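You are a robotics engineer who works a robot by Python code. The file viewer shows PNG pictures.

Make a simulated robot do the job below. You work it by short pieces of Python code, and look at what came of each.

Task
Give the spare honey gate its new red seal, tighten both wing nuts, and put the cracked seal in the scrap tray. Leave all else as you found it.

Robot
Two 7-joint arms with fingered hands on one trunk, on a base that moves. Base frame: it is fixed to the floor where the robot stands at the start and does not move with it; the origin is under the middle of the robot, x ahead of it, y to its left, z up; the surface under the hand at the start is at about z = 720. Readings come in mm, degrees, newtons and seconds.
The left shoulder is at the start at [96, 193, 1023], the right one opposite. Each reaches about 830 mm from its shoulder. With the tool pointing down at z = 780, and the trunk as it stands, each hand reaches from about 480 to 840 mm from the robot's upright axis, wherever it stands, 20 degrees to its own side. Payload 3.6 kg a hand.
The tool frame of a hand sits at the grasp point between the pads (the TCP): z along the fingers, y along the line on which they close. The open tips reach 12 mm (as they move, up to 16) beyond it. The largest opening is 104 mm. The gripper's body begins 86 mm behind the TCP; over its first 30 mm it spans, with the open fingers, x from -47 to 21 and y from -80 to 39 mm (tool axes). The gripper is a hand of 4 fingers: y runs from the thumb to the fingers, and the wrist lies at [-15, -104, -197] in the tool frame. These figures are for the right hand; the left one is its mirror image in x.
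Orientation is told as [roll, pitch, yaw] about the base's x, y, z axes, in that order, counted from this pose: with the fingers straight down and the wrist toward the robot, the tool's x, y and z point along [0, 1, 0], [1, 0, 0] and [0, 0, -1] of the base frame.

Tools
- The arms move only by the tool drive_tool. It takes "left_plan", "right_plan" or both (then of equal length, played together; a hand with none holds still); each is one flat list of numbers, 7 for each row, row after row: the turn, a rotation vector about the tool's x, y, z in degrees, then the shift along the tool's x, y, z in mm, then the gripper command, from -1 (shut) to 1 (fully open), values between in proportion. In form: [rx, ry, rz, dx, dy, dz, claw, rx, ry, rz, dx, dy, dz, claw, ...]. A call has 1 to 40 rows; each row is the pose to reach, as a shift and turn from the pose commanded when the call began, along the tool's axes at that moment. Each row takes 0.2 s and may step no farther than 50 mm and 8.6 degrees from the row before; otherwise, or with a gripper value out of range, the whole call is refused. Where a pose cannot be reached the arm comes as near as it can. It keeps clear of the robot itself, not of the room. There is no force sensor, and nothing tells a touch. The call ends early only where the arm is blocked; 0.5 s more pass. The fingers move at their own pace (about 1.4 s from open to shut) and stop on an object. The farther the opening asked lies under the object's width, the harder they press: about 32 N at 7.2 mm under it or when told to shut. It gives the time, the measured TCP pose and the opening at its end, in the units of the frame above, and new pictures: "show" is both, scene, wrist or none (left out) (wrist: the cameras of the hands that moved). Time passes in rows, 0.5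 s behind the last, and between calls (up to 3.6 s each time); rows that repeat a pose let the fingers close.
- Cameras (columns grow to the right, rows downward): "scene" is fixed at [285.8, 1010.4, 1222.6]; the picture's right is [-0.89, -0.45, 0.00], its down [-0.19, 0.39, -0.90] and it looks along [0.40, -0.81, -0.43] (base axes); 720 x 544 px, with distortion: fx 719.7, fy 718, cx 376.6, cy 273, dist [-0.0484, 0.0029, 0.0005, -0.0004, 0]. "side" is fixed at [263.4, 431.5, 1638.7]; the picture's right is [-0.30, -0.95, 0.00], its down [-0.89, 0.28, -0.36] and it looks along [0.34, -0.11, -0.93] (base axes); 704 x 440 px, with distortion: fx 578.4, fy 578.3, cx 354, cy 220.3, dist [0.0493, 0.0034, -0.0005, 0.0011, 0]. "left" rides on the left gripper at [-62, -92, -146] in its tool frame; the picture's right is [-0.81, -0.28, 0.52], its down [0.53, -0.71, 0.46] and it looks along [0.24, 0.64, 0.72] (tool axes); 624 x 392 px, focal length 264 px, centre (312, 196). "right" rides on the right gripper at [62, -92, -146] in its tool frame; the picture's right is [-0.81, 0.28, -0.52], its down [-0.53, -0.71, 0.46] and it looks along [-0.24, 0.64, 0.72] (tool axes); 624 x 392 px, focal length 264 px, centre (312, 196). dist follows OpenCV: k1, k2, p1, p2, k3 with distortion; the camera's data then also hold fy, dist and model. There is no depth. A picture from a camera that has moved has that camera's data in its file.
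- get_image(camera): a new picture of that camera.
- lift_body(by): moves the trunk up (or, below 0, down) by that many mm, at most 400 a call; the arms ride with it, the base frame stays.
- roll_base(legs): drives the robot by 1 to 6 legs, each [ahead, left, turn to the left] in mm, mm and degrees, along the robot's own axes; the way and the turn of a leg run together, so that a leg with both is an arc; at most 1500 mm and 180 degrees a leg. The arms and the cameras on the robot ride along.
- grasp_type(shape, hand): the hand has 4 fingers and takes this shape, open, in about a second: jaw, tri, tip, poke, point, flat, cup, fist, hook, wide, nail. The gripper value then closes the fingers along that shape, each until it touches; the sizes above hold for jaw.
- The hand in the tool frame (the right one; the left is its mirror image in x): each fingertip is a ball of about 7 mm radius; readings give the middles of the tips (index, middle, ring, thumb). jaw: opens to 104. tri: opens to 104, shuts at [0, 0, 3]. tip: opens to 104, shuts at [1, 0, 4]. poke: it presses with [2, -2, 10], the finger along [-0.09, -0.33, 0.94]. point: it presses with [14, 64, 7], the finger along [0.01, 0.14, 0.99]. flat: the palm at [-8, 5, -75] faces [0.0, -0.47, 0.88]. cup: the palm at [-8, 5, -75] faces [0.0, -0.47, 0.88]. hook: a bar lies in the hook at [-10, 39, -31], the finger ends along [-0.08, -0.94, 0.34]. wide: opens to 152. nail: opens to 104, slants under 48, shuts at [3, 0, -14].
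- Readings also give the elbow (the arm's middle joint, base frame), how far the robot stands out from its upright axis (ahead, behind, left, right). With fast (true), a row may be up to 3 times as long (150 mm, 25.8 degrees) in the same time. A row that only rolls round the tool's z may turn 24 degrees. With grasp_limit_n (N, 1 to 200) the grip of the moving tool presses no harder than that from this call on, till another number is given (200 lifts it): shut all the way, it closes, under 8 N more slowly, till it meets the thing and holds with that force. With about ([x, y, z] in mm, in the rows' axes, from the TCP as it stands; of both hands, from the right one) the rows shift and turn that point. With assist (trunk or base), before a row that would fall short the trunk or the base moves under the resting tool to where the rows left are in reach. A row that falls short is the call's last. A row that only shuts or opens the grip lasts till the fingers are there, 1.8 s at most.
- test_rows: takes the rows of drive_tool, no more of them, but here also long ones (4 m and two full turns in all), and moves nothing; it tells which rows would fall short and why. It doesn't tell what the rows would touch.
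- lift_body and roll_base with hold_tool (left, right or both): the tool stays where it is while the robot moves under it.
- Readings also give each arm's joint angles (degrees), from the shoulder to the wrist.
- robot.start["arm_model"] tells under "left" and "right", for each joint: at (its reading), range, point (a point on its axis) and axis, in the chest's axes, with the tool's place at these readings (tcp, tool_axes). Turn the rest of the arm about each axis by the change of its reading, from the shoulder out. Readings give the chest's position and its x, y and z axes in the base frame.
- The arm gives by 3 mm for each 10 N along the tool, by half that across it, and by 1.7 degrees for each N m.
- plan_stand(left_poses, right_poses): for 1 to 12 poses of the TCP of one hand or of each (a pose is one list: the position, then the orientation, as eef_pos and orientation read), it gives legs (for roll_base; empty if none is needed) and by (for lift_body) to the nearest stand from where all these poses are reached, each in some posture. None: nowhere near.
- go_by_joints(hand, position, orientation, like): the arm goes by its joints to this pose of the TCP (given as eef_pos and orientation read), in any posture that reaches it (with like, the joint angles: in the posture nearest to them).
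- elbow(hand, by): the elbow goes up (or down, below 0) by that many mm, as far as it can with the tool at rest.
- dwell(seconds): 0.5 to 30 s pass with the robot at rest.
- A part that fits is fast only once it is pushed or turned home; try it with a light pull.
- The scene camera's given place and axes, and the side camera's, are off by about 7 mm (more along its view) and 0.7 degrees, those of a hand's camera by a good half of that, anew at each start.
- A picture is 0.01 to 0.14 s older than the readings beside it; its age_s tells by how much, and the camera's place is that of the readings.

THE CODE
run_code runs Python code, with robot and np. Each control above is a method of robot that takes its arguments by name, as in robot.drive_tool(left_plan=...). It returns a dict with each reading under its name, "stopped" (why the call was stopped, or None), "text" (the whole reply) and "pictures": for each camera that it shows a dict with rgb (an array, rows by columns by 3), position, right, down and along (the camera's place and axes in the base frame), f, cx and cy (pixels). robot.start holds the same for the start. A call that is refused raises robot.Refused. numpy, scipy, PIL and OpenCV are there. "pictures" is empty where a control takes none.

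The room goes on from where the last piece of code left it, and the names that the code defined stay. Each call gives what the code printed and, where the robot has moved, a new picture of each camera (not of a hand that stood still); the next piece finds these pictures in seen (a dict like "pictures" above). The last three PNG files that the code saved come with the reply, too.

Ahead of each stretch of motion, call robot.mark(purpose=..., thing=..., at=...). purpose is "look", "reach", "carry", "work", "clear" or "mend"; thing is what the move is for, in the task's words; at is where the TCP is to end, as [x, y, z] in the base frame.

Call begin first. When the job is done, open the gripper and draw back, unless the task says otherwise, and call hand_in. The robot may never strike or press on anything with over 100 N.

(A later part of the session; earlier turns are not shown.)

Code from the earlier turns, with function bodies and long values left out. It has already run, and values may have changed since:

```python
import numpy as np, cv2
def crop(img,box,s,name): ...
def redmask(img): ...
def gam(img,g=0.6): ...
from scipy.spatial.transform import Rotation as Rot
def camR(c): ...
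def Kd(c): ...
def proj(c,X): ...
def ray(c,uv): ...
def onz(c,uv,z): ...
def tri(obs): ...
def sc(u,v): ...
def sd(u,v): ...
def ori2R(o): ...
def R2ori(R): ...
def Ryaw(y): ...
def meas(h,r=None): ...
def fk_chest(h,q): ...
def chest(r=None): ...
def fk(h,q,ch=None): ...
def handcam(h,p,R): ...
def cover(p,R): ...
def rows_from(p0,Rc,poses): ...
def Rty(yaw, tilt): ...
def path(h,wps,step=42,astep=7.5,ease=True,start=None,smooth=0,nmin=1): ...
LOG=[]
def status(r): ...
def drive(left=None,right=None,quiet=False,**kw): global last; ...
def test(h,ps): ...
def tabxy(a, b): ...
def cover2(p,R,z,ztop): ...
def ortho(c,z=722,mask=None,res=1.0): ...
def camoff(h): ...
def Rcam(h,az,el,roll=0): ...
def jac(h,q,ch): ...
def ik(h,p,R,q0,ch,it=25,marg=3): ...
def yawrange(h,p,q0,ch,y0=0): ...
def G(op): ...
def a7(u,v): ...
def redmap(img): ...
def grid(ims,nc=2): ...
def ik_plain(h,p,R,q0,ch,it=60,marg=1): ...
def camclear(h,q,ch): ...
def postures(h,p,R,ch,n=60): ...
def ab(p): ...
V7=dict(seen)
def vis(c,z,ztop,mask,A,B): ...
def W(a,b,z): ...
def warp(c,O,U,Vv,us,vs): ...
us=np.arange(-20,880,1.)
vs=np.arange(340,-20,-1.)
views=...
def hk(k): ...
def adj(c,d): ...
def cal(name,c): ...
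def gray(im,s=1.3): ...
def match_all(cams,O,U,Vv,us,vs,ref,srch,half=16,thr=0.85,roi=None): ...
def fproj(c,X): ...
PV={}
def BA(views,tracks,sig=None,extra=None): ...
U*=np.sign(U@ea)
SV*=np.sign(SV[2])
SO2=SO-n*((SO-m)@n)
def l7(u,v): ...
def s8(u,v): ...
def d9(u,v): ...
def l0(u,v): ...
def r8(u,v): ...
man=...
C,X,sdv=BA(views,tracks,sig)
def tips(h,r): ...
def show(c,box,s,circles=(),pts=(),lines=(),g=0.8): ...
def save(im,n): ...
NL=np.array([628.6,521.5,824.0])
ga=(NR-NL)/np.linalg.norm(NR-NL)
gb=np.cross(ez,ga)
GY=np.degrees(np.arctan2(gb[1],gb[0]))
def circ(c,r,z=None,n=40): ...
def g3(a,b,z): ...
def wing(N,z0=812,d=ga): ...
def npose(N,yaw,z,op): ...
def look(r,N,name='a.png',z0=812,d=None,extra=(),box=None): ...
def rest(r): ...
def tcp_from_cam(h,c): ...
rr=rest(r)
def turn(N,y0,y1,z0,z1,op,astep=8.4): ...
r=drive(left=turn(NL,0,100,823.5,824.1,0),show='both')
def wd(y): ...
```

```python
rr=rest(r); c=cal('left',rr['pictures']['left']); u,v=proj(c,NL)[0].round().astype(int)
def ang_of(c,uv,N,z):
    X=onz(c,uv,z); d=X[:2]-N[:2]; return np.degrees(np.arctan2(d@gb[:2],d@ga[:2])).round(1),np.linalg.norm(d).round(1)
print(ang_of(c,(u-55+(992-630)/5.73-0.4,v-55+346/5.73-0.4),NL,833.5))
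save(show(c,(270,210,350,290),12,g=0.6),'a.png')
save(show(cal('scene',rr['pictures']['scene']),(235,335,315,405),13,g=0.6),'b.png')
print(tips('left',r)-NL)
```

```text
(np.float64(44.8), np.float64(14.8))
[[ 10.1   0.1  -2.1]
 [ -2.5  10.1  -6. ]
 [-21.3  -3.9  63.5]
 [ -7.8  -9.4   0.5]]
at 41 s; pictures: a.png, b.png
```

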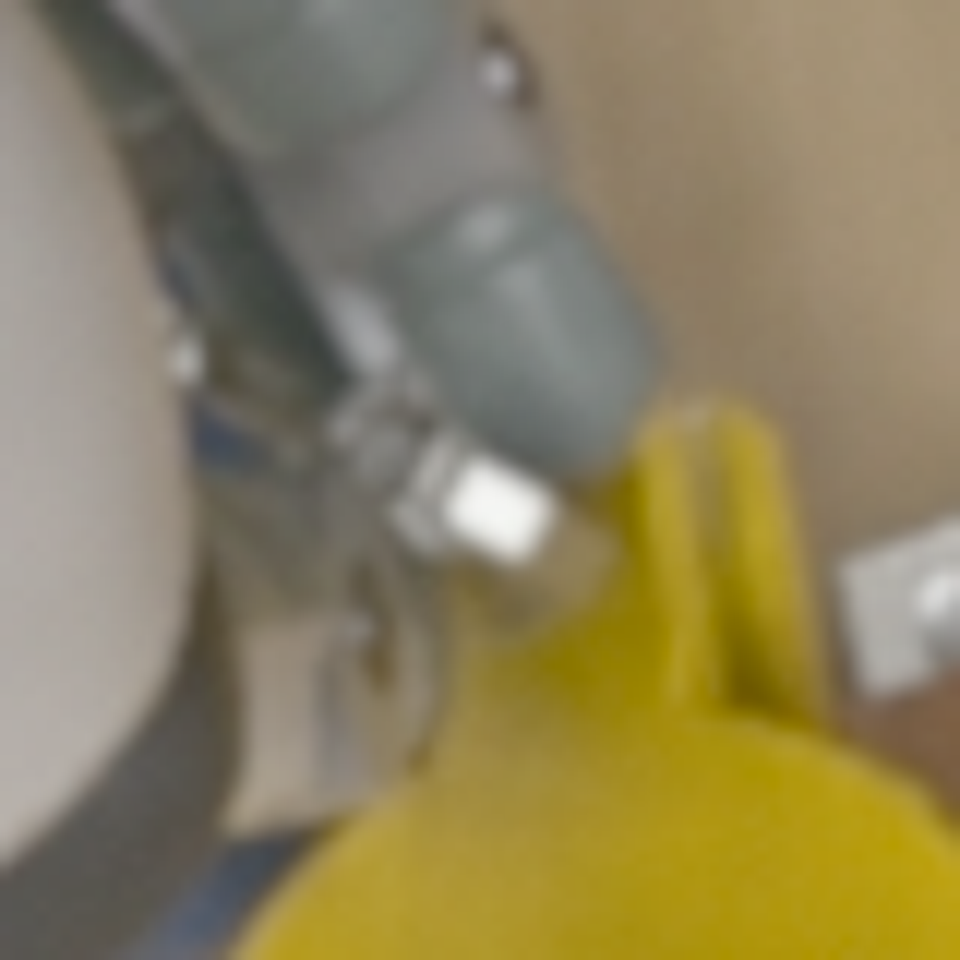

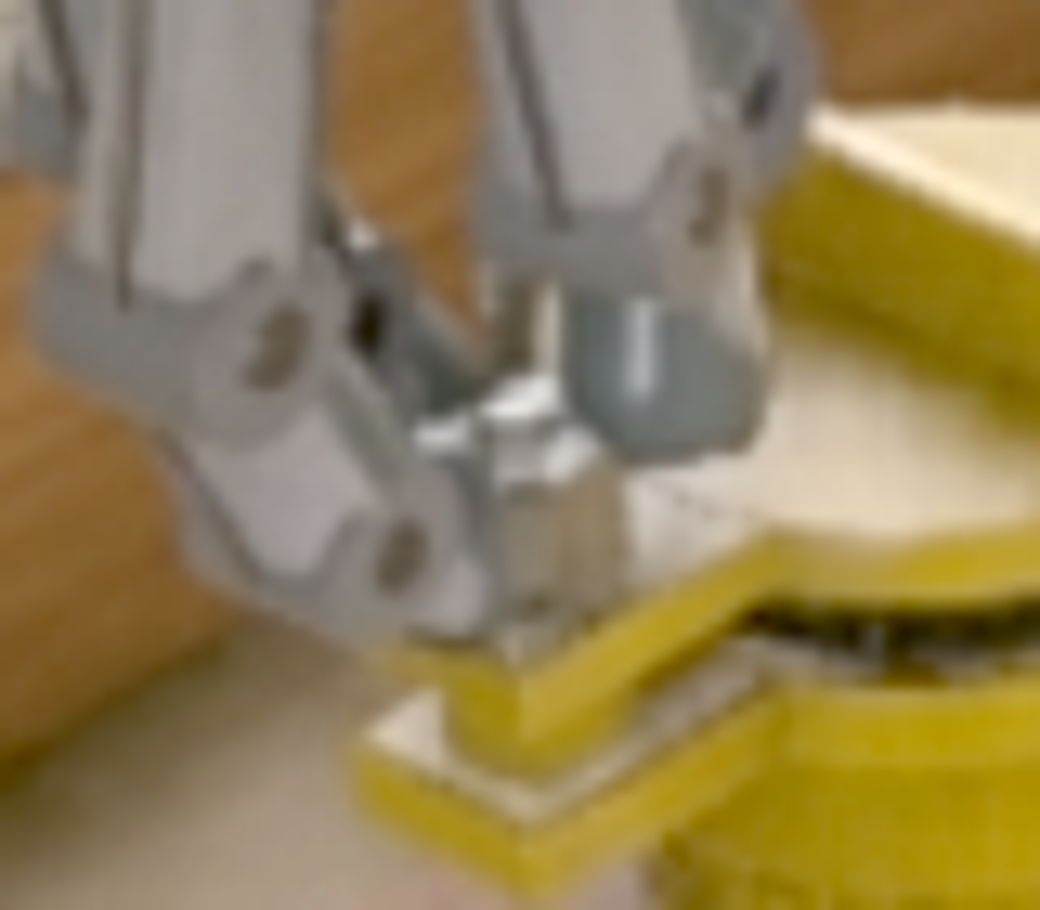

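```python
gc=np.array([0.,0,0])
robot.mark(purpose='work',thing='left wing nut',at=[float(x) for x in npose(NL,GY,824,0)[0]])
r=drive(left=[npose(NL,GY+100,824.1,40)]*2,quiet=True)
r=drive(left=turn(NL,100,-130,824.1,824.1,40,astep=16),show='both')
look(rest(r),NL,d=wd(45)); print(r['left_fingertips'],r['left_elbow'])
```

```text
left [627.9 521.  824.9] [   0.3   -0.2 -142.5] open 38.5 err [-0.7 -0.5  0.8] [-0.4 -0.  -0.1] q [103.9, 44.1, -78.9, 41.7, 110.0, -106.2, -131.5]
right [  67.5 -182.7  537.5] [ 36.5 -13.4 -51.7] open 103.8 err [-0.7  4.5  3.8] [ 0.1  0.1 -0.2] q [20.5, 51.9, -106.0, 51.4, -74.5, -83.1, -134.4]
t 45.8 stopped None chest [106.4, 263.7, 1146.0] base [51.8, 275.2, -12.2]
[[-7.8, 27.8, 3.7], [9.2, 27.0, 5.1], [24.8, -7.2, -55.7], [0.9, -27.4, 2.4]] [435.0, 589.0, 1068.6]
at 46 s; pictures: scene, left, side, a.png
```

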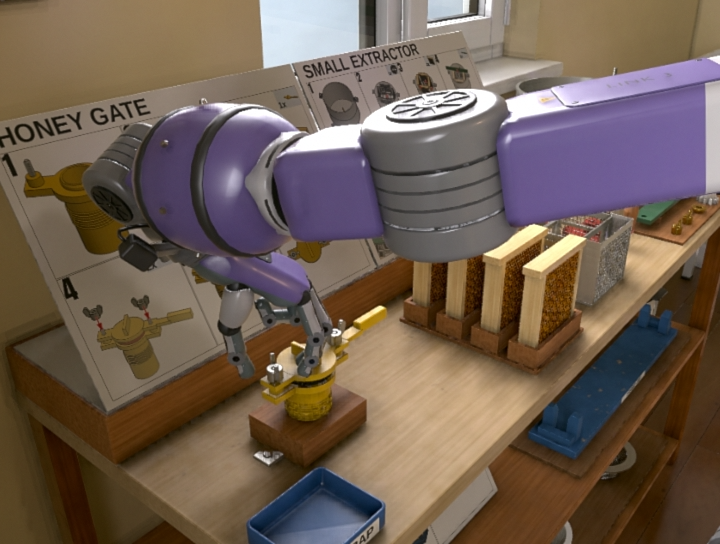

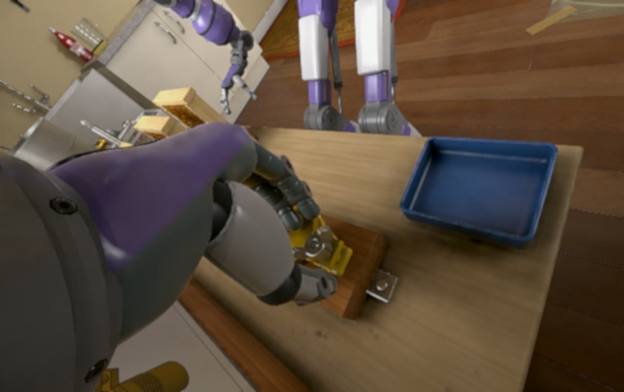

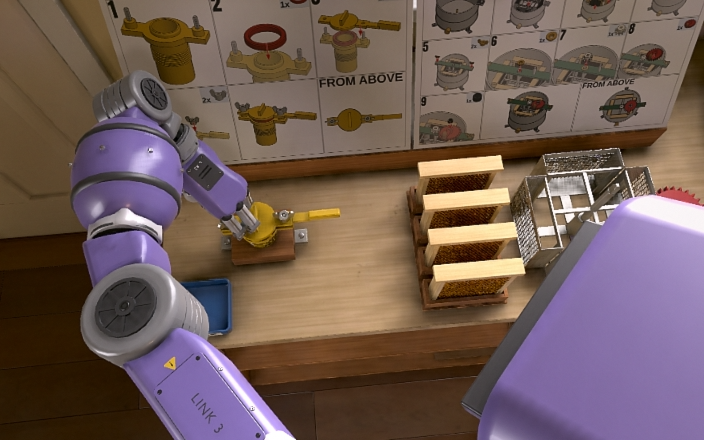

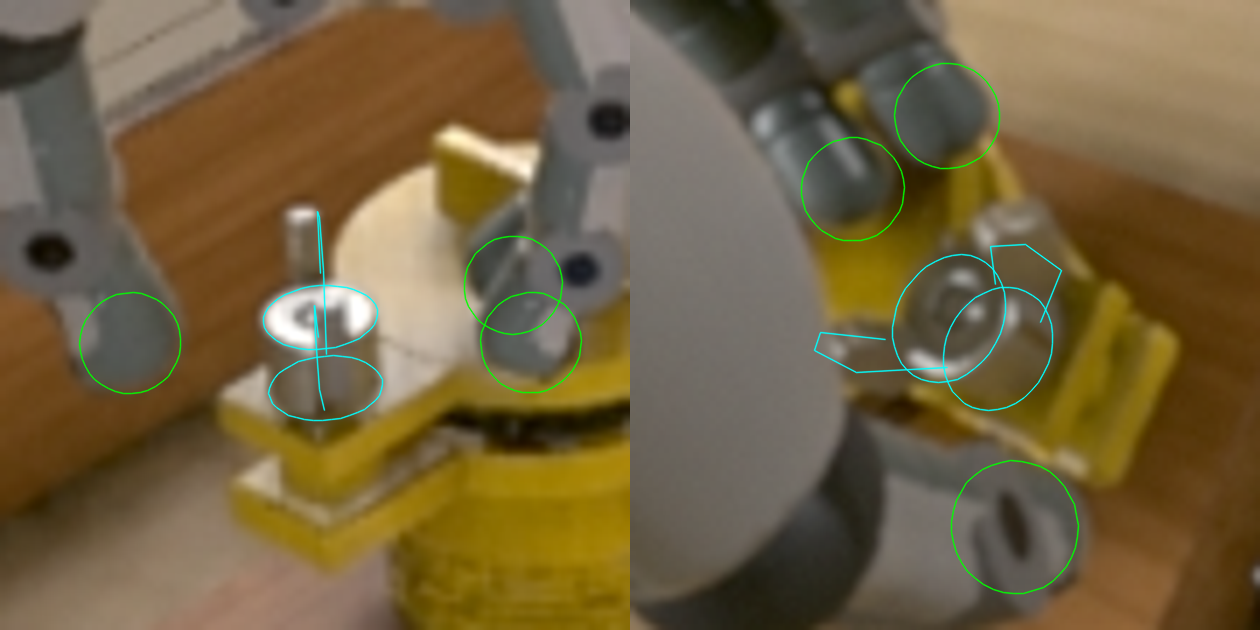

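```python
V10=dict(seen)
L10=V10['left']; L11=LOG[-5]['pictures']['left'] if 'left' in LOG[-5]['pictures'] else None
for i,x in enumerate(LOG): print(i,x['time_s'],list(x['pictures']),x['left_orientation'])
La=[x for x in LOG if 'left' in x['pictures']]
crop(gam(La[0]['pictures']['left']['rgb'],0.7),(320,80,590,330),5,'a.png')
crop(gam(L10['rgb'],0.7),(280,120,600,340),4,'b.png')
crop(gam(La[2]['pictures']['left']['rgb'],0.7),(260,220,460,392),6,'c.png')
```

```text
0 3.2 [] [0.0, 0.1, 0.0]
1 5.3 [] [0.1, -20.0, -25.1]
2 10.4 [] [-36.3, -12.3, 154.1]
3 19.7 [] [0.2, 0.2, 15.2]
4 28.1 [] [0.0, 0.2, -0.1]
5 33.9 [] [0.0, 0.2, -0.1]
6 35.7 ['scene', 'left'] [0.0, 0.2, -12.2]
7 38.5 ['scene', 'left'] [0.0, 0.2, -12.3]
8 41.4 ['scene', 'left'] [-0.5, -0.4, 88.0]
9 42.3 [] [-0.2, -0.1, 87.7]
10 45.8 ['scene', 'left'] [0.3, -0.2, -142.5]
at 46 s; pictures: a.png, b.png, c.png
```

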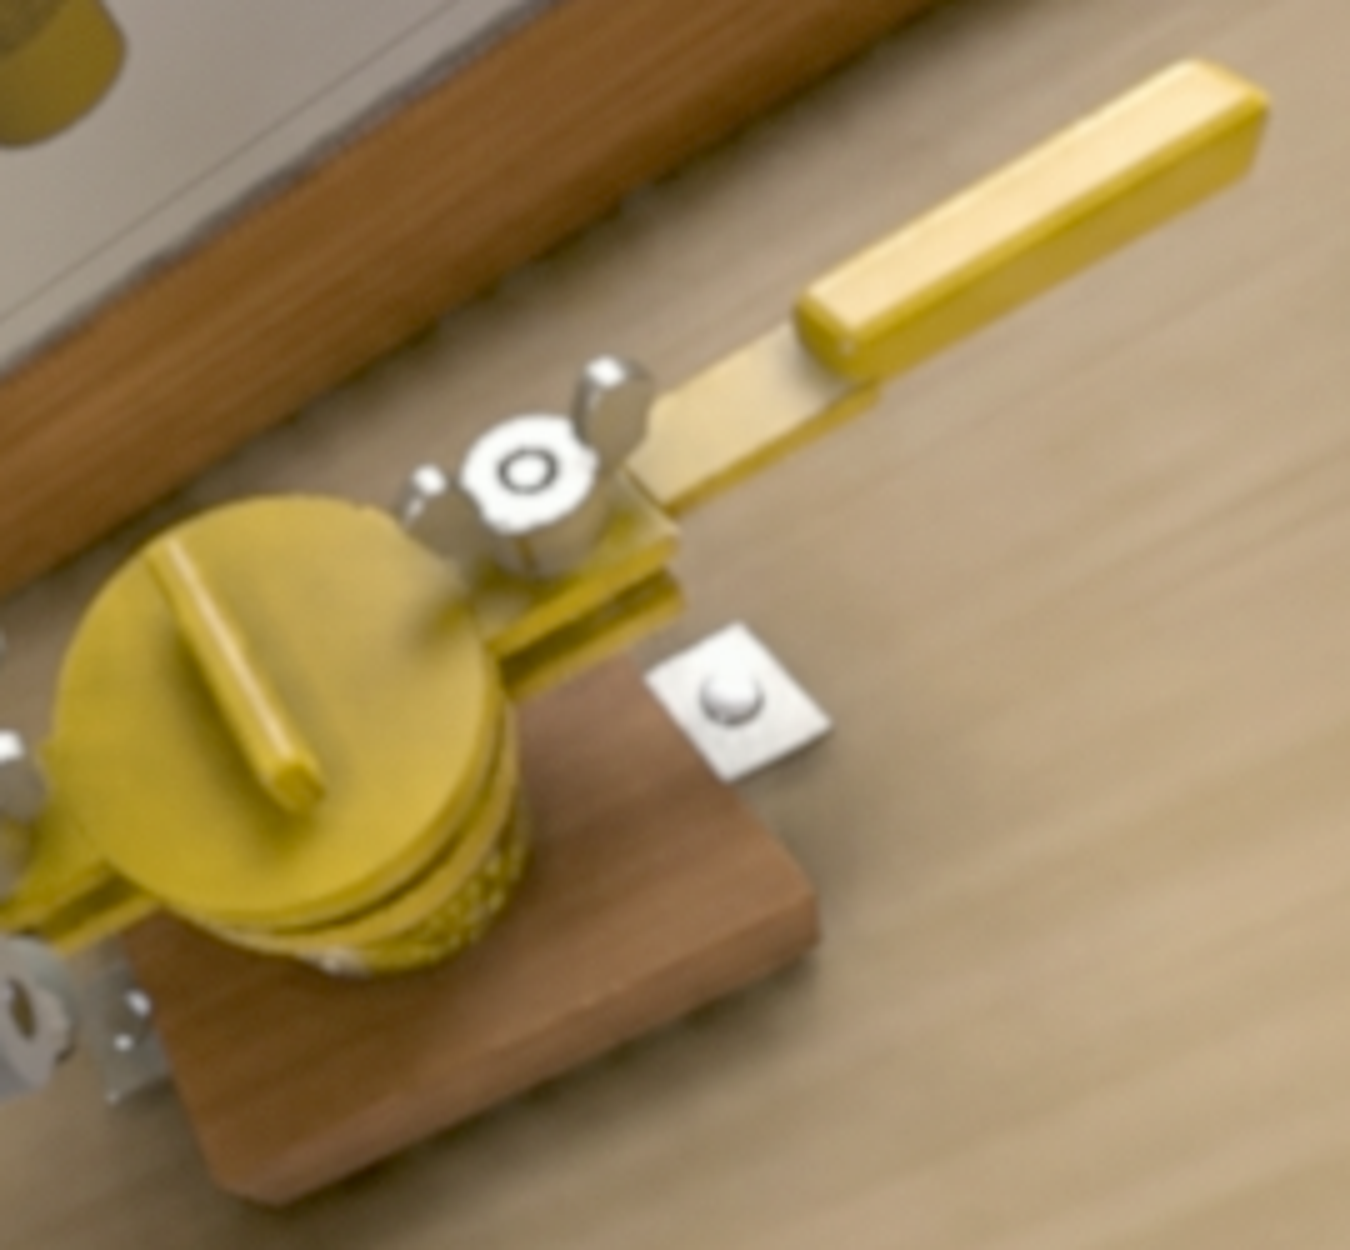

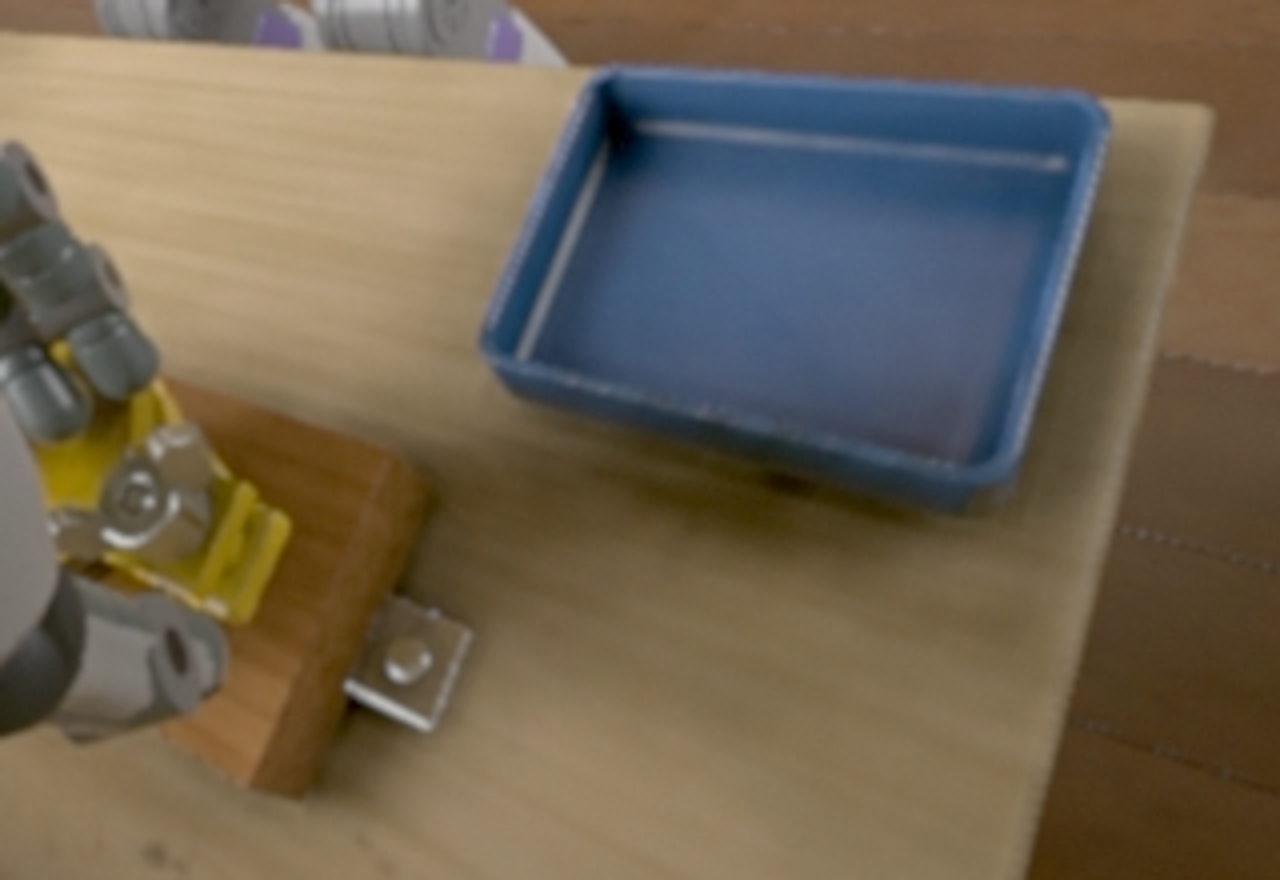

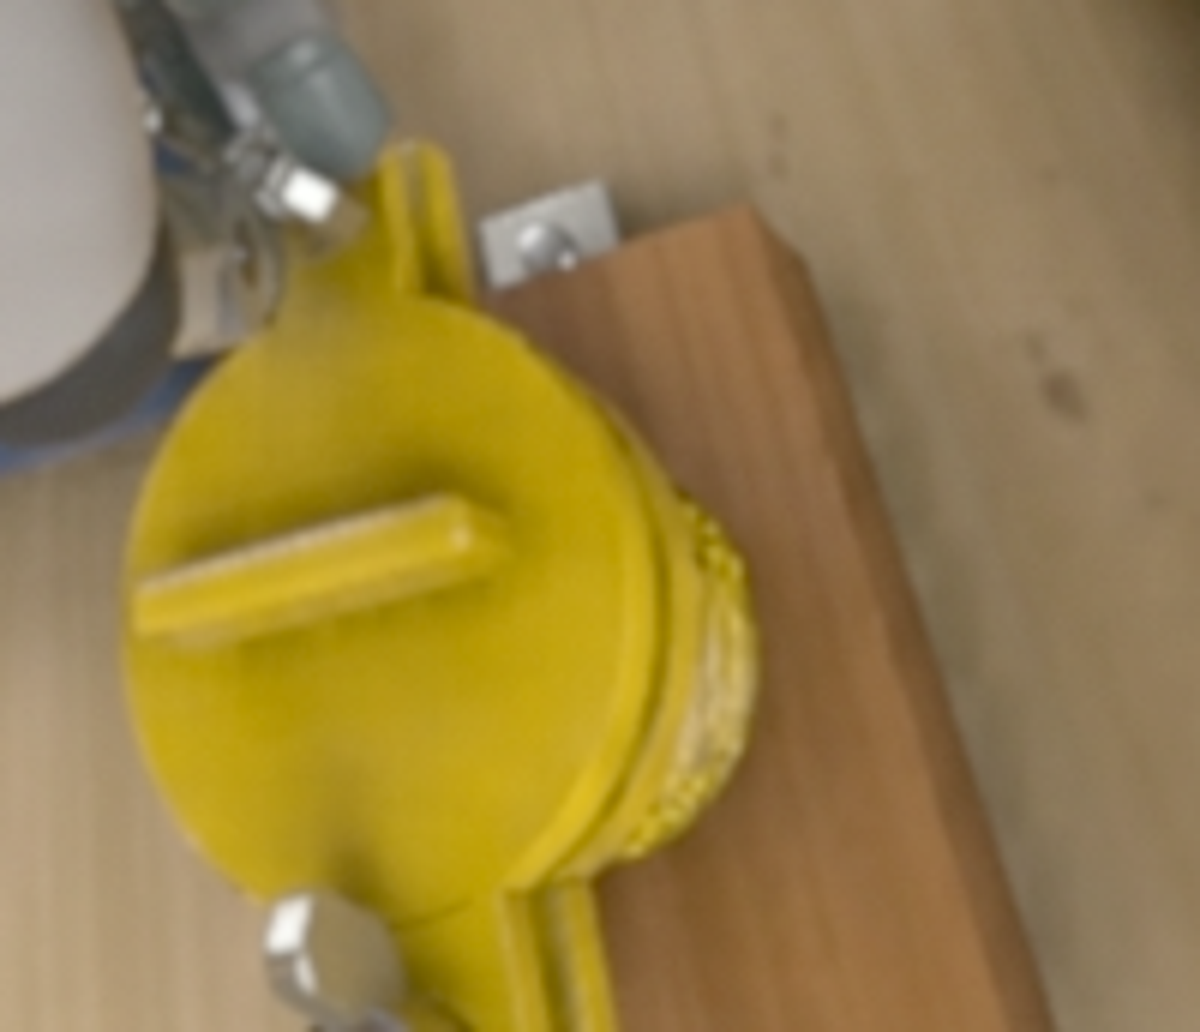

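```python
ims=np.mean([robot.get_image(camera='left')['pictures']['left']['rgb'].astype(float) for i in range(6)],0)
crop(gam(ims,0.5),(390,190,550,270),9,'a.png')
print(ims[237:245,472:484:2].round().astype(int))
c=cal('left',L10); print(onz(c,(477,240.5),721),ab(onz(c,(477,240.5),721)))
crop(gam(V7['left']['rgb'],0.5),(320,280,480,392),8,'b.png')
```

```text
[[[21 16  3]
  [20 16  4]
  [21 17  7]
  [22 18  9]
  [21 18 10]
  [20 18 12]]

 [[19 13  0]
  [17 11  1]
  [18 13  4]
  [21 16  6]
  [22 18  8]
  [22 19 10]]

 [[18 11  0]
  [13  6  0]
  [12  6  0]
  [16 10  1]
  [18 14  4]
  [23 19  8]]

 [[17 10  0]
  [12  6  0]
  [11  4  0]
  [12  7  0]
  [16 10  0]
  [20 14  3]]

 [[20 12  0]
  [14  7  0]
  [13  6  0]
  [12  6  0]
  [15  9  0]
  [19 12  0]]

 [[26 17  0]
  [19 11  0]
  [17 10  0]
  [16  9  0]
  [17 10  0]
  [21 13  0]]

 [[30 21  1]
  [26 18  1]
  [24 17  1]
  [22 14  0]
  [22 14  0]
  [22 15  0]]

 [[34 23  2]
  [32 23  2]
  [31 22  2]
  [30 20  2]
  [29 20  2]
  [28 20  1]]]
[578.1 610.9 721. ] [ 45.  111.4 721. ]
at 46 s; pictures: a.png, b.png
```

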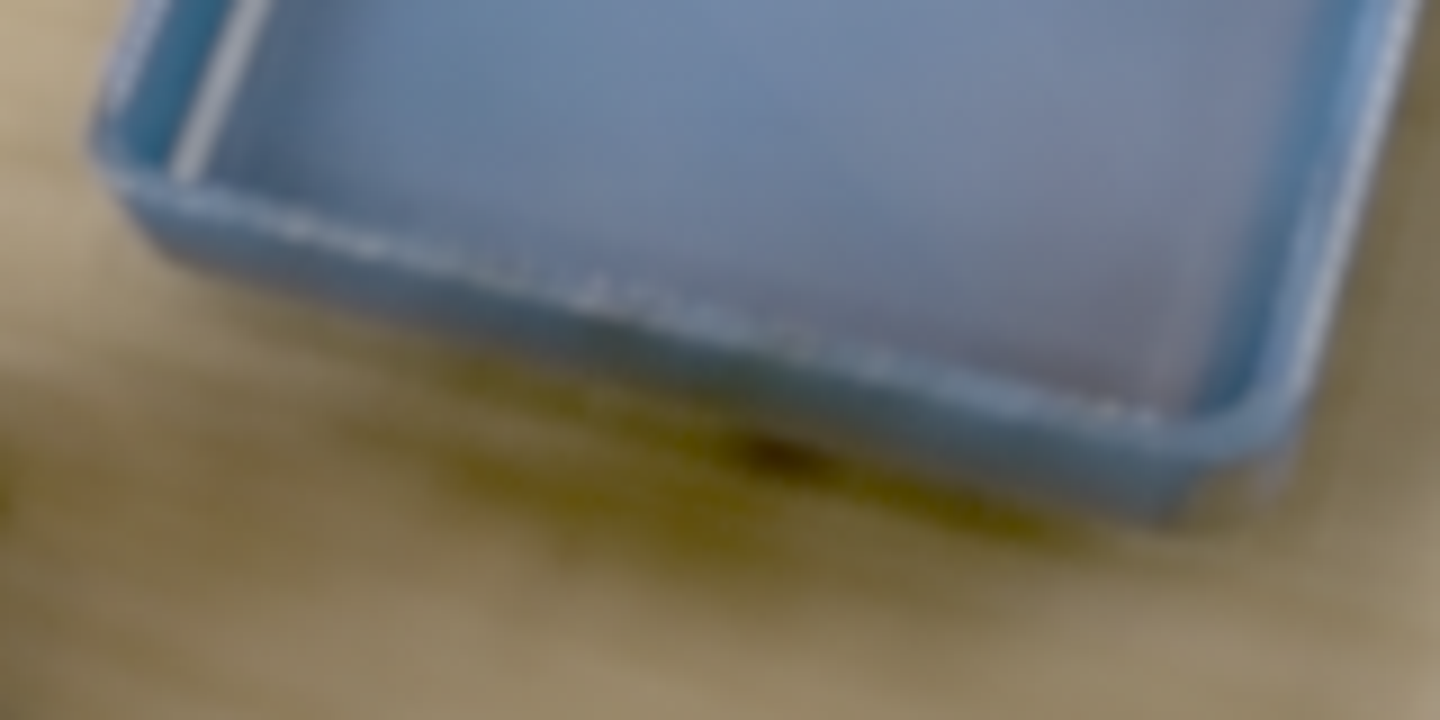

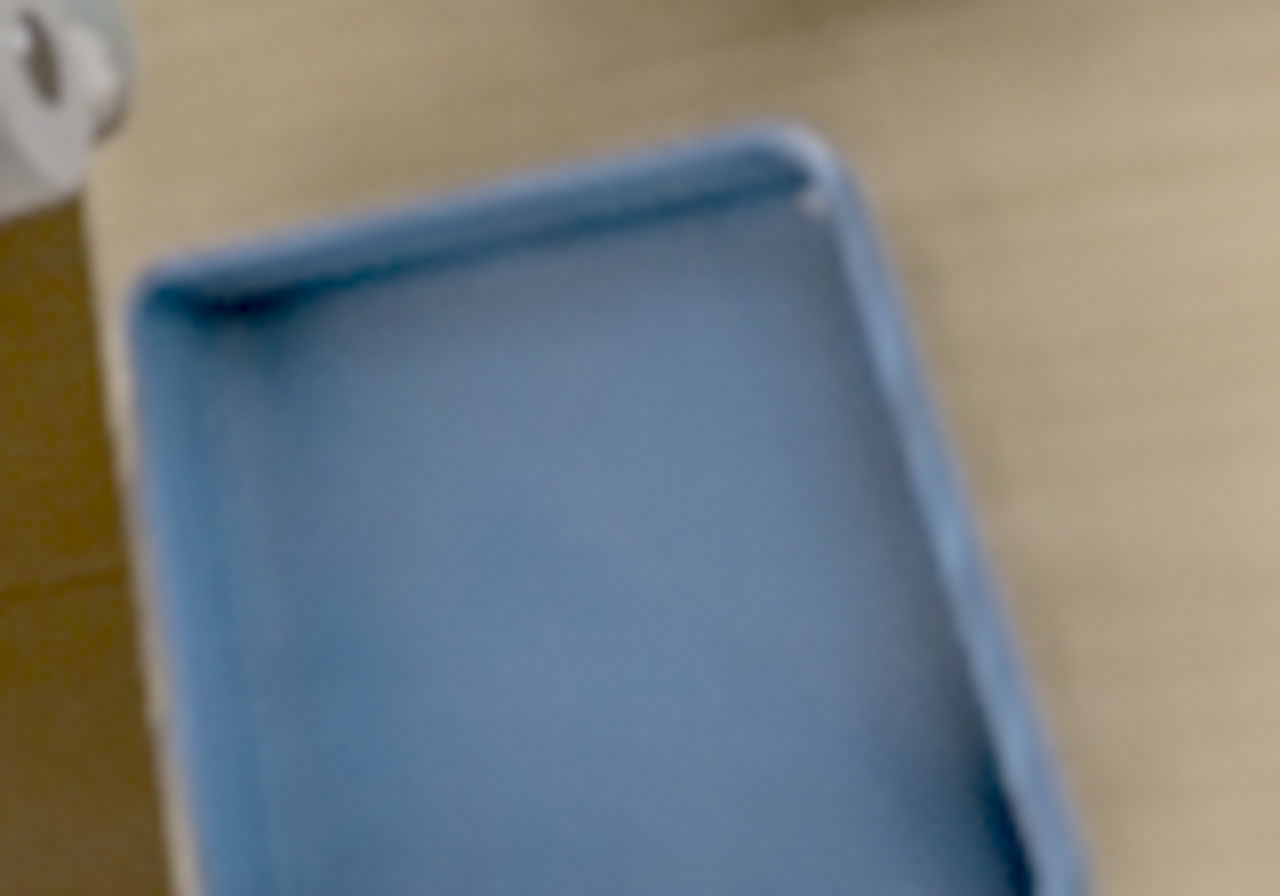

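```python
views['La']=La[0]['pictures']['left']; views['Lb']=L10; views['Lc']=La[2]['pictures']['left']
def za(u,v): return (320+u/5-0.4,80+v/5-0.4)
def zb(u,v): return (280+u/4-0.38,120+v/4-0.38)
def zc(u,v): return (260+u/6-0.42,220+v/6-0.42)
man['nutR']['La']=za(528,469); man['nutL']['Lb']=zb(139,500)
man['brkR1']['La']=za(738,622); man['brkR2']['La']=za(833,726); man['blkFR']['La']=za(818,900); man['earR']['La']=za(678,526); man['blkFLb']['La']=za(277,1207); man['blkFLb']['Lb']=zb(431,498)
man['ribF']['La']=za(292,762); man['ribB']['La']=za(163,541); man['ribF']['Lc']=zc(138,612); man['ribB']['Lc']=zc(460,517)
man['brkL1']={'Lb':zb(431,729),'Lc':zc(602,180),'scene':s8(68,1125)}
man['brkL2']={'Lb':zb(473,631),'Lc':zc(477,222),'scene':s8(190,1200),'La':za(109,1103),'side':d9(147,675)}
man['blkBL']={'Lb':zb(249,786),'Lc':zc(750,204),'scene':s8(30,797)}
man['stain']={'Lb':zb(157,854),'Lc':zc(1060,391),'R8':r8(850,398),'side':d9(555,178)}
man['corner']={'Lb':zb(1214,105),'side':(159.5,353)}
C0={k:cal(hk(k) or k,c) for k,c in views.items()}
tr1=match_all({k:C.get(k,C0[k]) for k in views},SO2,U,SV,us,vs,'scene',8,thr=0.85); print(len(tr1))
tracks=tr1+list(man.values()); sig=[0.2]*len(tr1)+[0.5]*len(man)
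C,X,sdv=BA(views,tracks,sig); XM=dict(zip(man,X[len(tr1):]))
for k,x,s in zip(man,X[len(tr1):],sdv[len(tr1):]): print(k,x,s,[np.round(proj(C[v],x)[0]-uv,1).tolist() for v,uv in man[k].items()])
print({k:np.round(v,2).tolist() for k,v in PV.items() if k[0]=='L'})
def rect(a0,a1,b0,b1,z): return [W(a0,b0,z),W(a1,b0,z),W(a1,b1,z),W(a0,b1,z),W(a0,b0,z)]
ln=[rect(10,112,22,108,744),rect(10,112,22,108,721)]
save(grid([show(C['Lb'],(380,120,580,260),4,lines=ln),show(C['scene'],(235,450,400,544),4.8,lines=ln),show(C['side'],(150,265,250,350),7,lines=ln),show(C['L7'],(320,280,480,392),5,lines=ln)]),'a.png')
```

```text
95
scene [ 0.78 -0.43  0.07  9.04  0.35 -0.46] +- [0.09 0.09 0.09 1.25 1.72 1.14]
side [ 0.04  0.1  -0.12 -0.52 -6.9   1.54] +- [0.12 0.09 0.08 1.43 1.85 1.4 ]
left [ 0.18 -0.4   0.08 -0.4   0.24 -2.84] +- [0.09 0.09 0.09 0.78 0.82 0.92]
right [-0.04  0.04  0.15  0.87  3.3   4.94] +- [0.11 0.1  0.09 1.05 1.05 0.94]
{'scene': (106, 0.06), 'side': (85, 0.08), 'L0': (24, 0.14), 'L2': (29, 0.12), 'L7': (22, 0.16), 'R0': (24, 0.05), 'R5': (37, 0.03), 'R6': (49, 0.03), 'R8': (39, 0.06), 'La': (17, 0.22), 'Lb': (7, 0.36), 'Lc': (8, 0.28)}
nutL [627.6 521.7 824.1] [0.5 0.6 1.3] [[0.0, 0.1], [-0.2, 0.3], [-0.1, 0.2], [-0.4, 0.1]]
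nutR [608.8 435.8 823.9] [0.6 0.6 1.4] [[0.1, 0.1], [0.3, 0.3], [-0.1, -0.1], [-0.1, -0.2], [-0.0, -0.0]]
ribF [599.5 481.8 825.1] [0.5 0.5 1.2] [[0.8, -0.1], [0.1, -0.3], [0.3, -0.1], [-0.3, -0.1], [-0.9, 0.4], [0.4, 0.2]]
ribB [636.9 474.1 825.6] [0.5 0.5 1.2] [[-0.1, 0.1], [-0.6, -0.1], [0.3, -0.5], [-0.4, -0.4], [-0.0, 0.5], [0.2, 0.3]]
blkFR [568.5 439.1 751. ] [0.6 0.6 1.5] [[0.2, 0.1], [-0.9, -0.4], [0.2, 1.1], [-0.0, -0.8]]
brkR1 [615.7 405.6 722.9] [0.9 0.7 2. ] [[0.0, -0.4], [-0.3, 0.1], [-0.2, -0.1], [0.4, 0.1]]
brkR2 [592.5 410.4 722.7] [0.8 0.7 2. ] [[0.2, -0.4], [-0.2, 0.4], [-0.3, -0.0], [0.2, -0.1]]
earL [621.5 532.8 811.4] [0.7 0.6 1.4] [[-0.6, -0.2], [0.8, 1.8], [-0.1, -0.1]]
earR [596.5 427.3 811.7] [0.6 0.6 1.4] [[-0.0, -0.0], [0.4, 0.2], [0.4, 0.0], [-0.5, 0.0]]
blkFLb [590.  535.8 723.4] [0.6 0.6 1.4] [[0.3, 0.5], [-0.2, -0.6], [-0.6, -0.5], [0.4, -0.6], [0.5, -1.2]]
brkL1 [644.6 546.2 726.1] [0.6 0.6 1.4] [[0.2, 0.0], [0.0, 0.2], [-0.1, -0.2]]
brkL2 [621.8 551.7 726.6] [0.5 0.6 1.4] [[-0.1, -0.1], [0.2, -0.3], [0.2, 0.1], [0.2, 0.2], [-0.2, -0.5]]
blkBL [667.2 518.6 751.6] [0.6 0.6 1.4] [[0.1, 0.4], [-0.2, 0.1], [0.2, -0.1]]
stain [688.6 484.4 723.7] [0.6 0.6 1.5] [[-0.4, 0.2], [-0.1, 0.3], [0.4, -0.1], [-15.5, 8.5]]
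corner [487.2 680.8 719.8] [0.8 0.8 1.8] [[0.0, -0.0], [0.0, -0.0]]
{'L0': [-0.01, -0.04, 0.01, 0.3, -0.2, -0.11], 'L2': [-0.03, -0.04, -0.06, 0.14, 0.03, -0.31], 'L7': [0.09, -0.03, -0.11, 0.24, 0.85, -0.21], 'La': [-0.12, -0.01, -0.01, -0.05, -0.46, 0.71], 'Lb': [-0.01, 0.04, 0.02, -0.75, -0.24, -0.83], 'Lc': [0.11, 0.02, 0.16, 0.08, 0.04, 0.64]}
at 46 s; pictures: a.png
```

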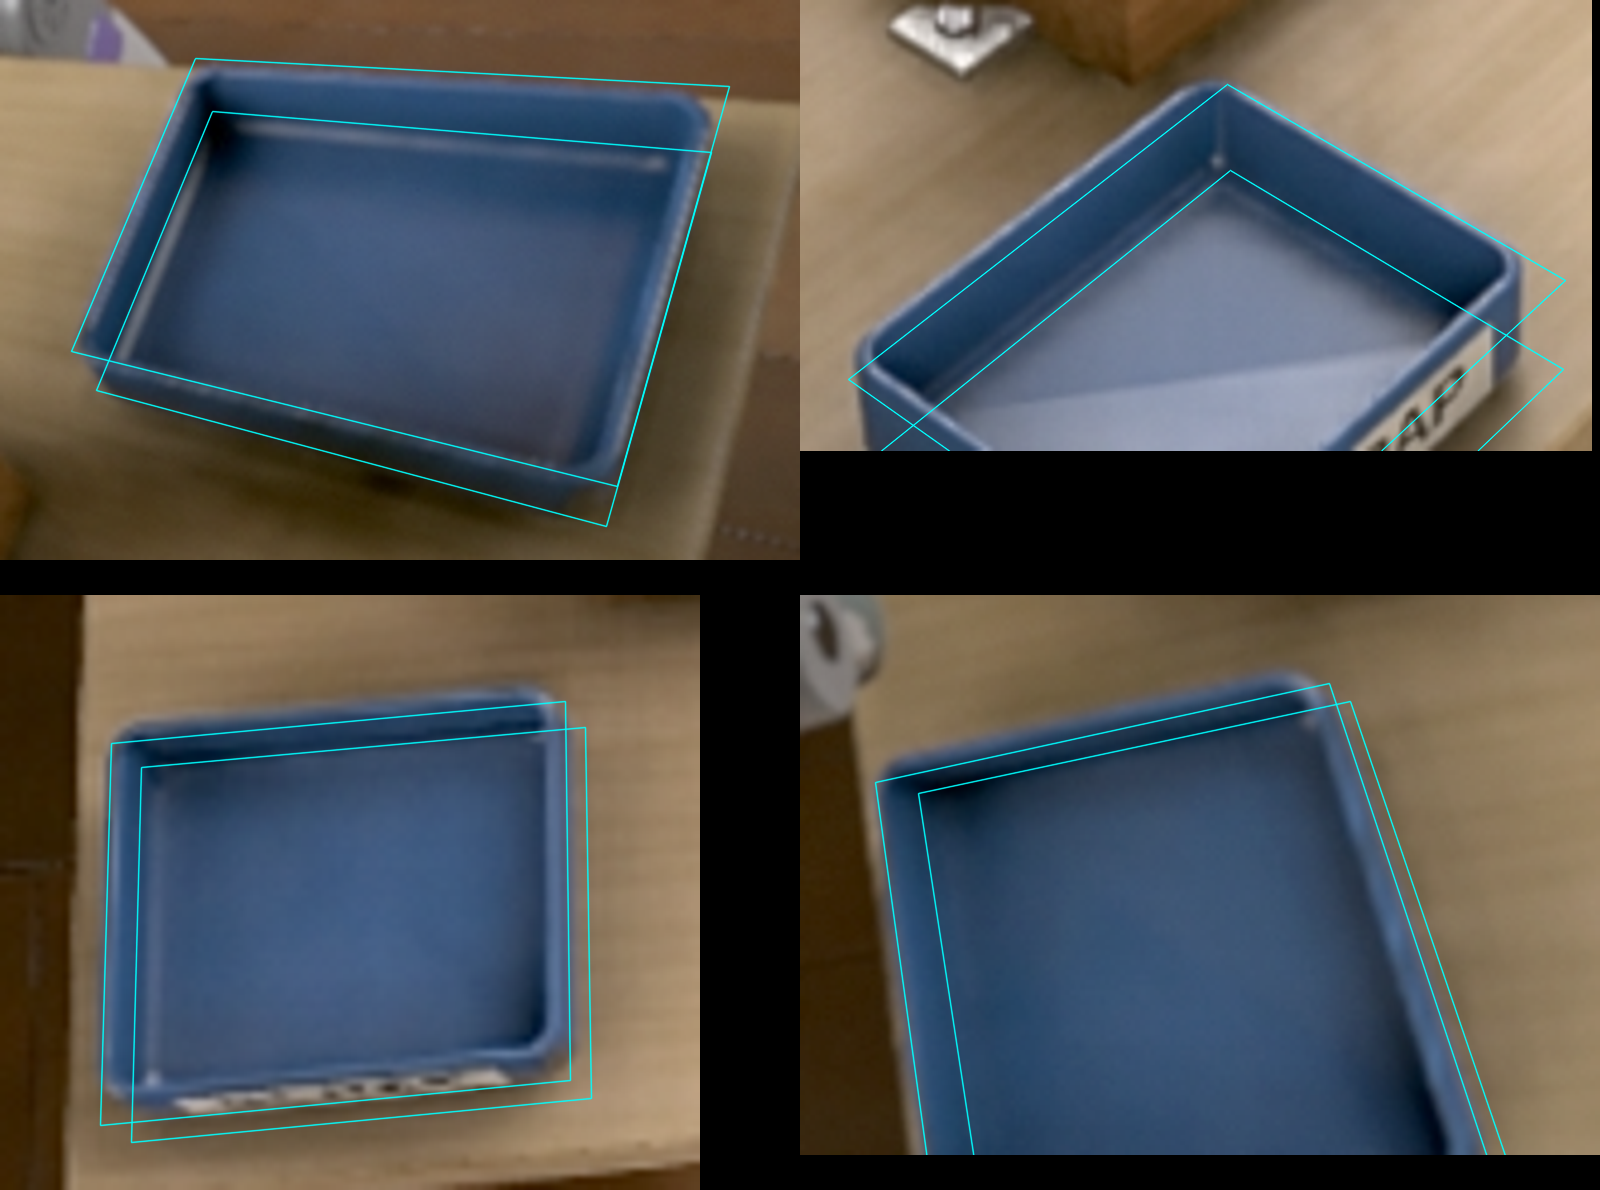

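```python
NL=XM['nutL'].copy(); NR=XM['nutR'].copy(); GC=(NL+NR)/2; ZT=723.5
r=drive(left=[npose(NL,GY-125,824.1,30),npose(NL,GY-125,824.1,0)],grasp_limit_n=12,quiet=True)
print(r['left_fingertips'],r['left_opening'],r['time_s'])
r=drive(left=turn(NL,-125,75,824.1,824.1,0,astep=12.5),show='both')
look(rest(r),NL,d=wd(75),z0=813); print(r['left_fingertips'],r['left_elbow'])
```

```text
[[-8.1, 10.0, 3.9], [9.1, 9.9, 4.9], [24.8, -7.2, -55.7], [0.7, -13.7, 3.3]] 6.1 47.5
left [627.6 522.6 824.3] [ 0.  -0.1 62.5] open 4.2 err [0.  0.9 0.2] [ 0.1 -0.  -0.1] q [94.9, 58.8, -77.3, 103.5, 42.4, -101.7, 117.0]
right [  67.6 -182.5  537.5] [ 36.5 -13.4 -51.7] open 103.8 err [-0.6  4.7  3.8] [ 0.1  0.1 -0.2] q [20.6, 52.2, -106.0, 51.9, -74.5, -83.2, -134.6]
t 51.2 stopped None chest [106.9, 263.5, 1144.8] base [51.8, 275.3, -12.2]
[[-8.4, 9.0, 3.7], [9.0, 8.5, 5.2], [25.1, -3.3, -65.5], [0.4, -12.9, 2.7]] [381.7, 658.6, 1058.8]
at 51 s; pictures: scene, left, side, a.png
```

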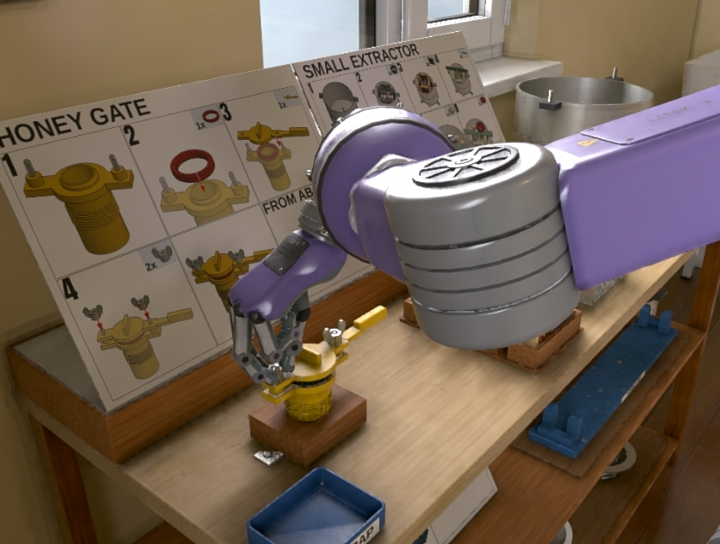

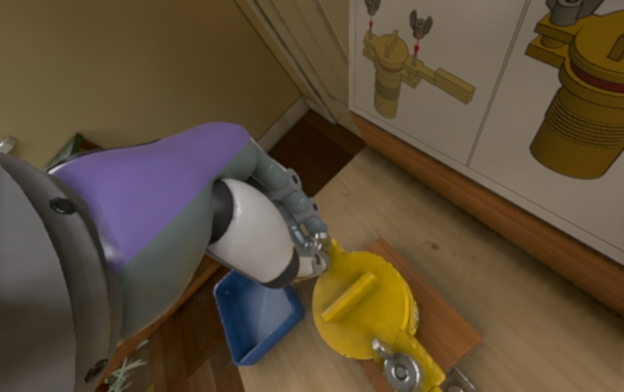

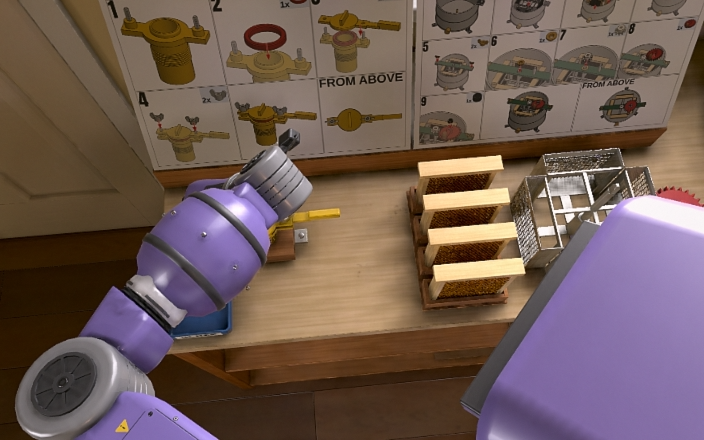

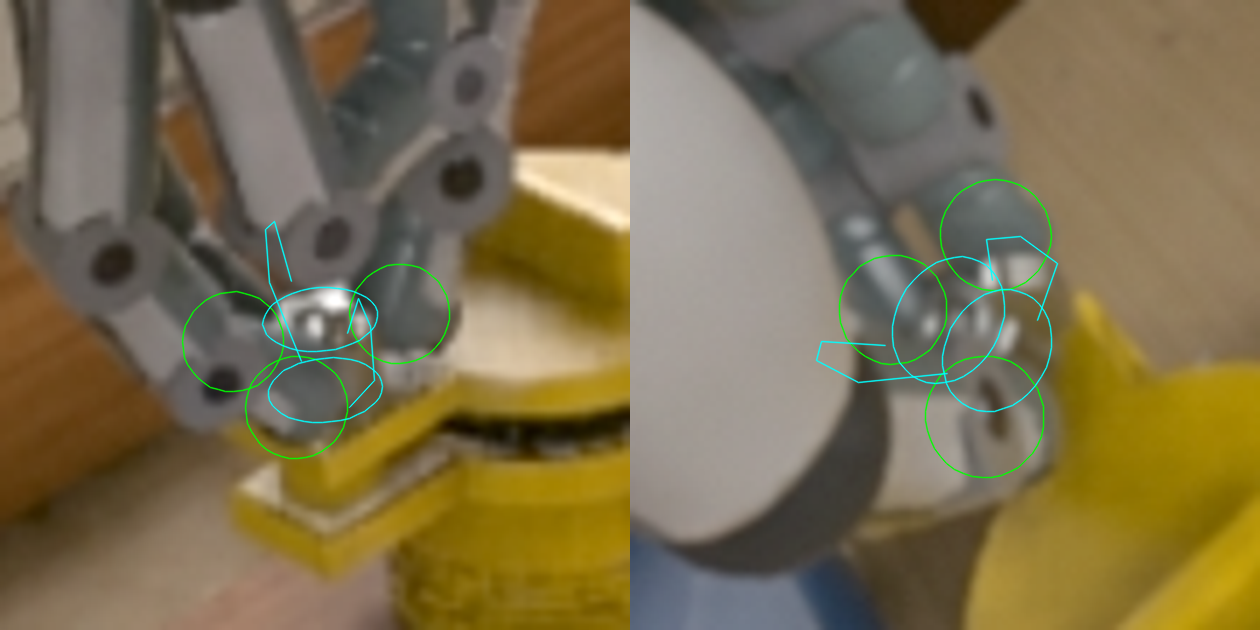

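```python
r=drive(left=[npose(NL,GY+75,824.1,39)],quiet=True)
r=drive(left=turn(NL,75,-115,824.1,824.1,39,astep=19),show='both')
look(rest(r),NL,d=wd(65),z0=813); print(r['left_fingertips'],r['left_elbow'])
```

```text
left [626.2 521.6 825.4] [   0.2   -0.3 -127.3] open 37.9 err [-1.4 -0.1  1.3] [-0.4  0.   0.1] q [103.0, 50.3, -79.5, 49.1, 116.7, -97.8, -117.5]
right [  67.5 -182.5  537.6] [ 36.5 -13.4 -51.7] open 103.8 err [-0.7  4.7  3.9] [ 0.1  0.1 -0.2] q [20.6, 52.2, -106.0, 51.8, -74.5, -83.2, -134.6]
t 55.5 stopped None chest [106.8, 263.6, 1145.0] base [51.8, 275.3, -12.2]
[[-8.2, 25.4, 3.6], [8.9, 26.4, 3.7], [25.2, -6.8, -55.0], [0.0, -26.4, 3.1]] [416.9, 620.6, 1074.5]
at 55 s; pictures: scene, left, side, a.png
```

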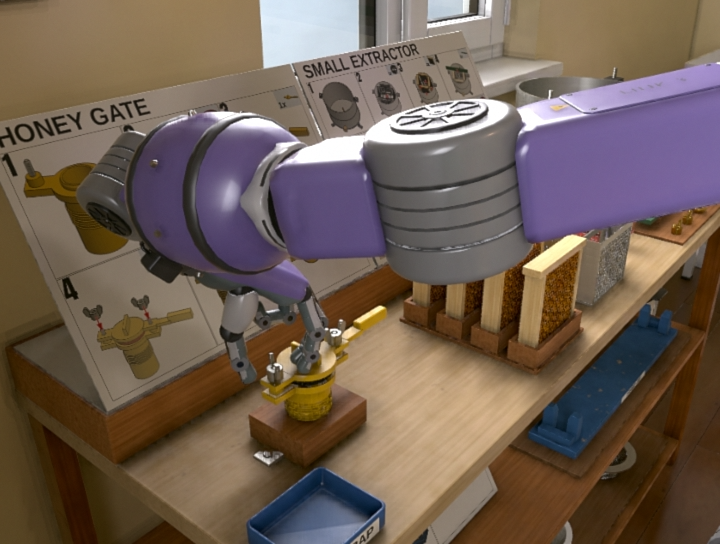

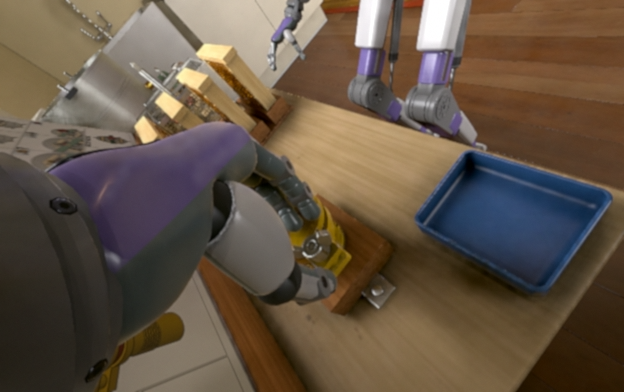

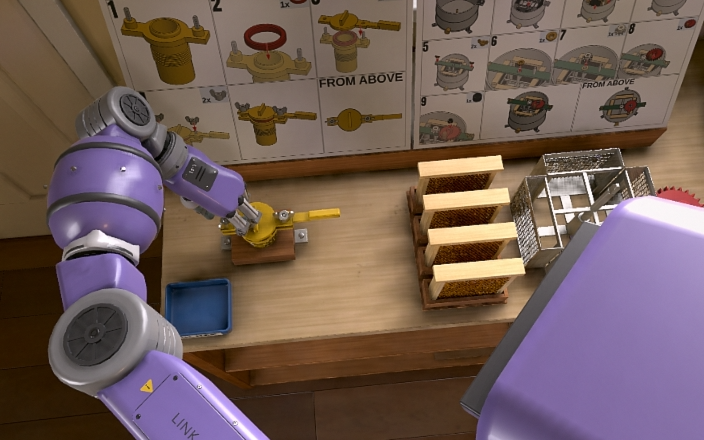

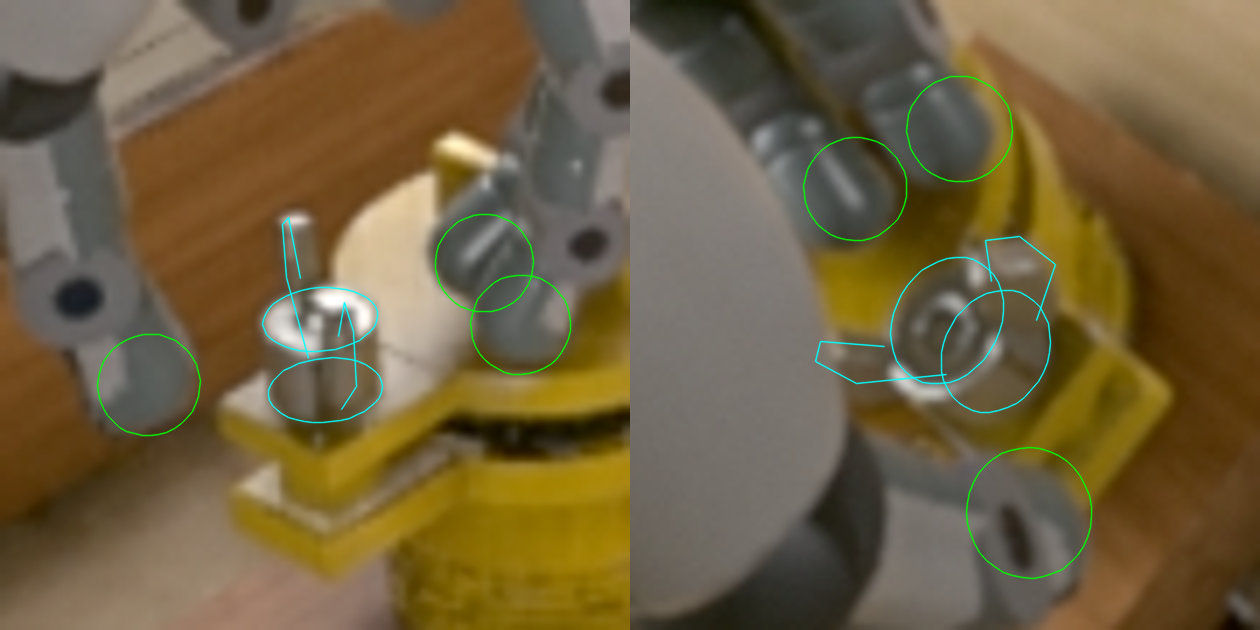

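```python
ps=[npose(NL,GY-116,824.5,39),npose(NL,GY-116,824.5,0)]+turn(NL,-116,74,824.5,824.5,0,astep=16)+[npose(NL,GY+74,828,0)]
r=drive(left=ps,show='both')
look(rest(r),NL,d=wd(66),z0=813.3); print(r['left_fingertips'],r['left_elbow'])
```

```text
left [627.1 524.2 825.2] [ 0.  -0.1 61.6] open 5.6 err [-0.5  2.5 -2.8] [ 0.1 -0.   0. ] q [95.3, 59.2, -78.1, 104.2, 42.4, -101.2, 116.9]
right [  67.9 -182.3  537.7] [ 36.5 -13.4 -51.7] open 103.8 err [-0.3  4.9  4. ] [ 0.1  0.1 -0.2] q [20.6, 52.1, -106.0, 51.7, -74.5, -83.2, -134.5]
t 59.9 stopped None chest [107.4, 264.0, 1145.2] base [51.8, 275.3, -12.2]
[[-9.1, 8.8, 3.9], [8.0, 9.0, 4.5], [24.6, -4.1, -65.3], [-1.0, -12.7, 2.3]] [385.8, 656.5, 1064.2]
at 60 s; pictures: scene, left, side, a.png
```

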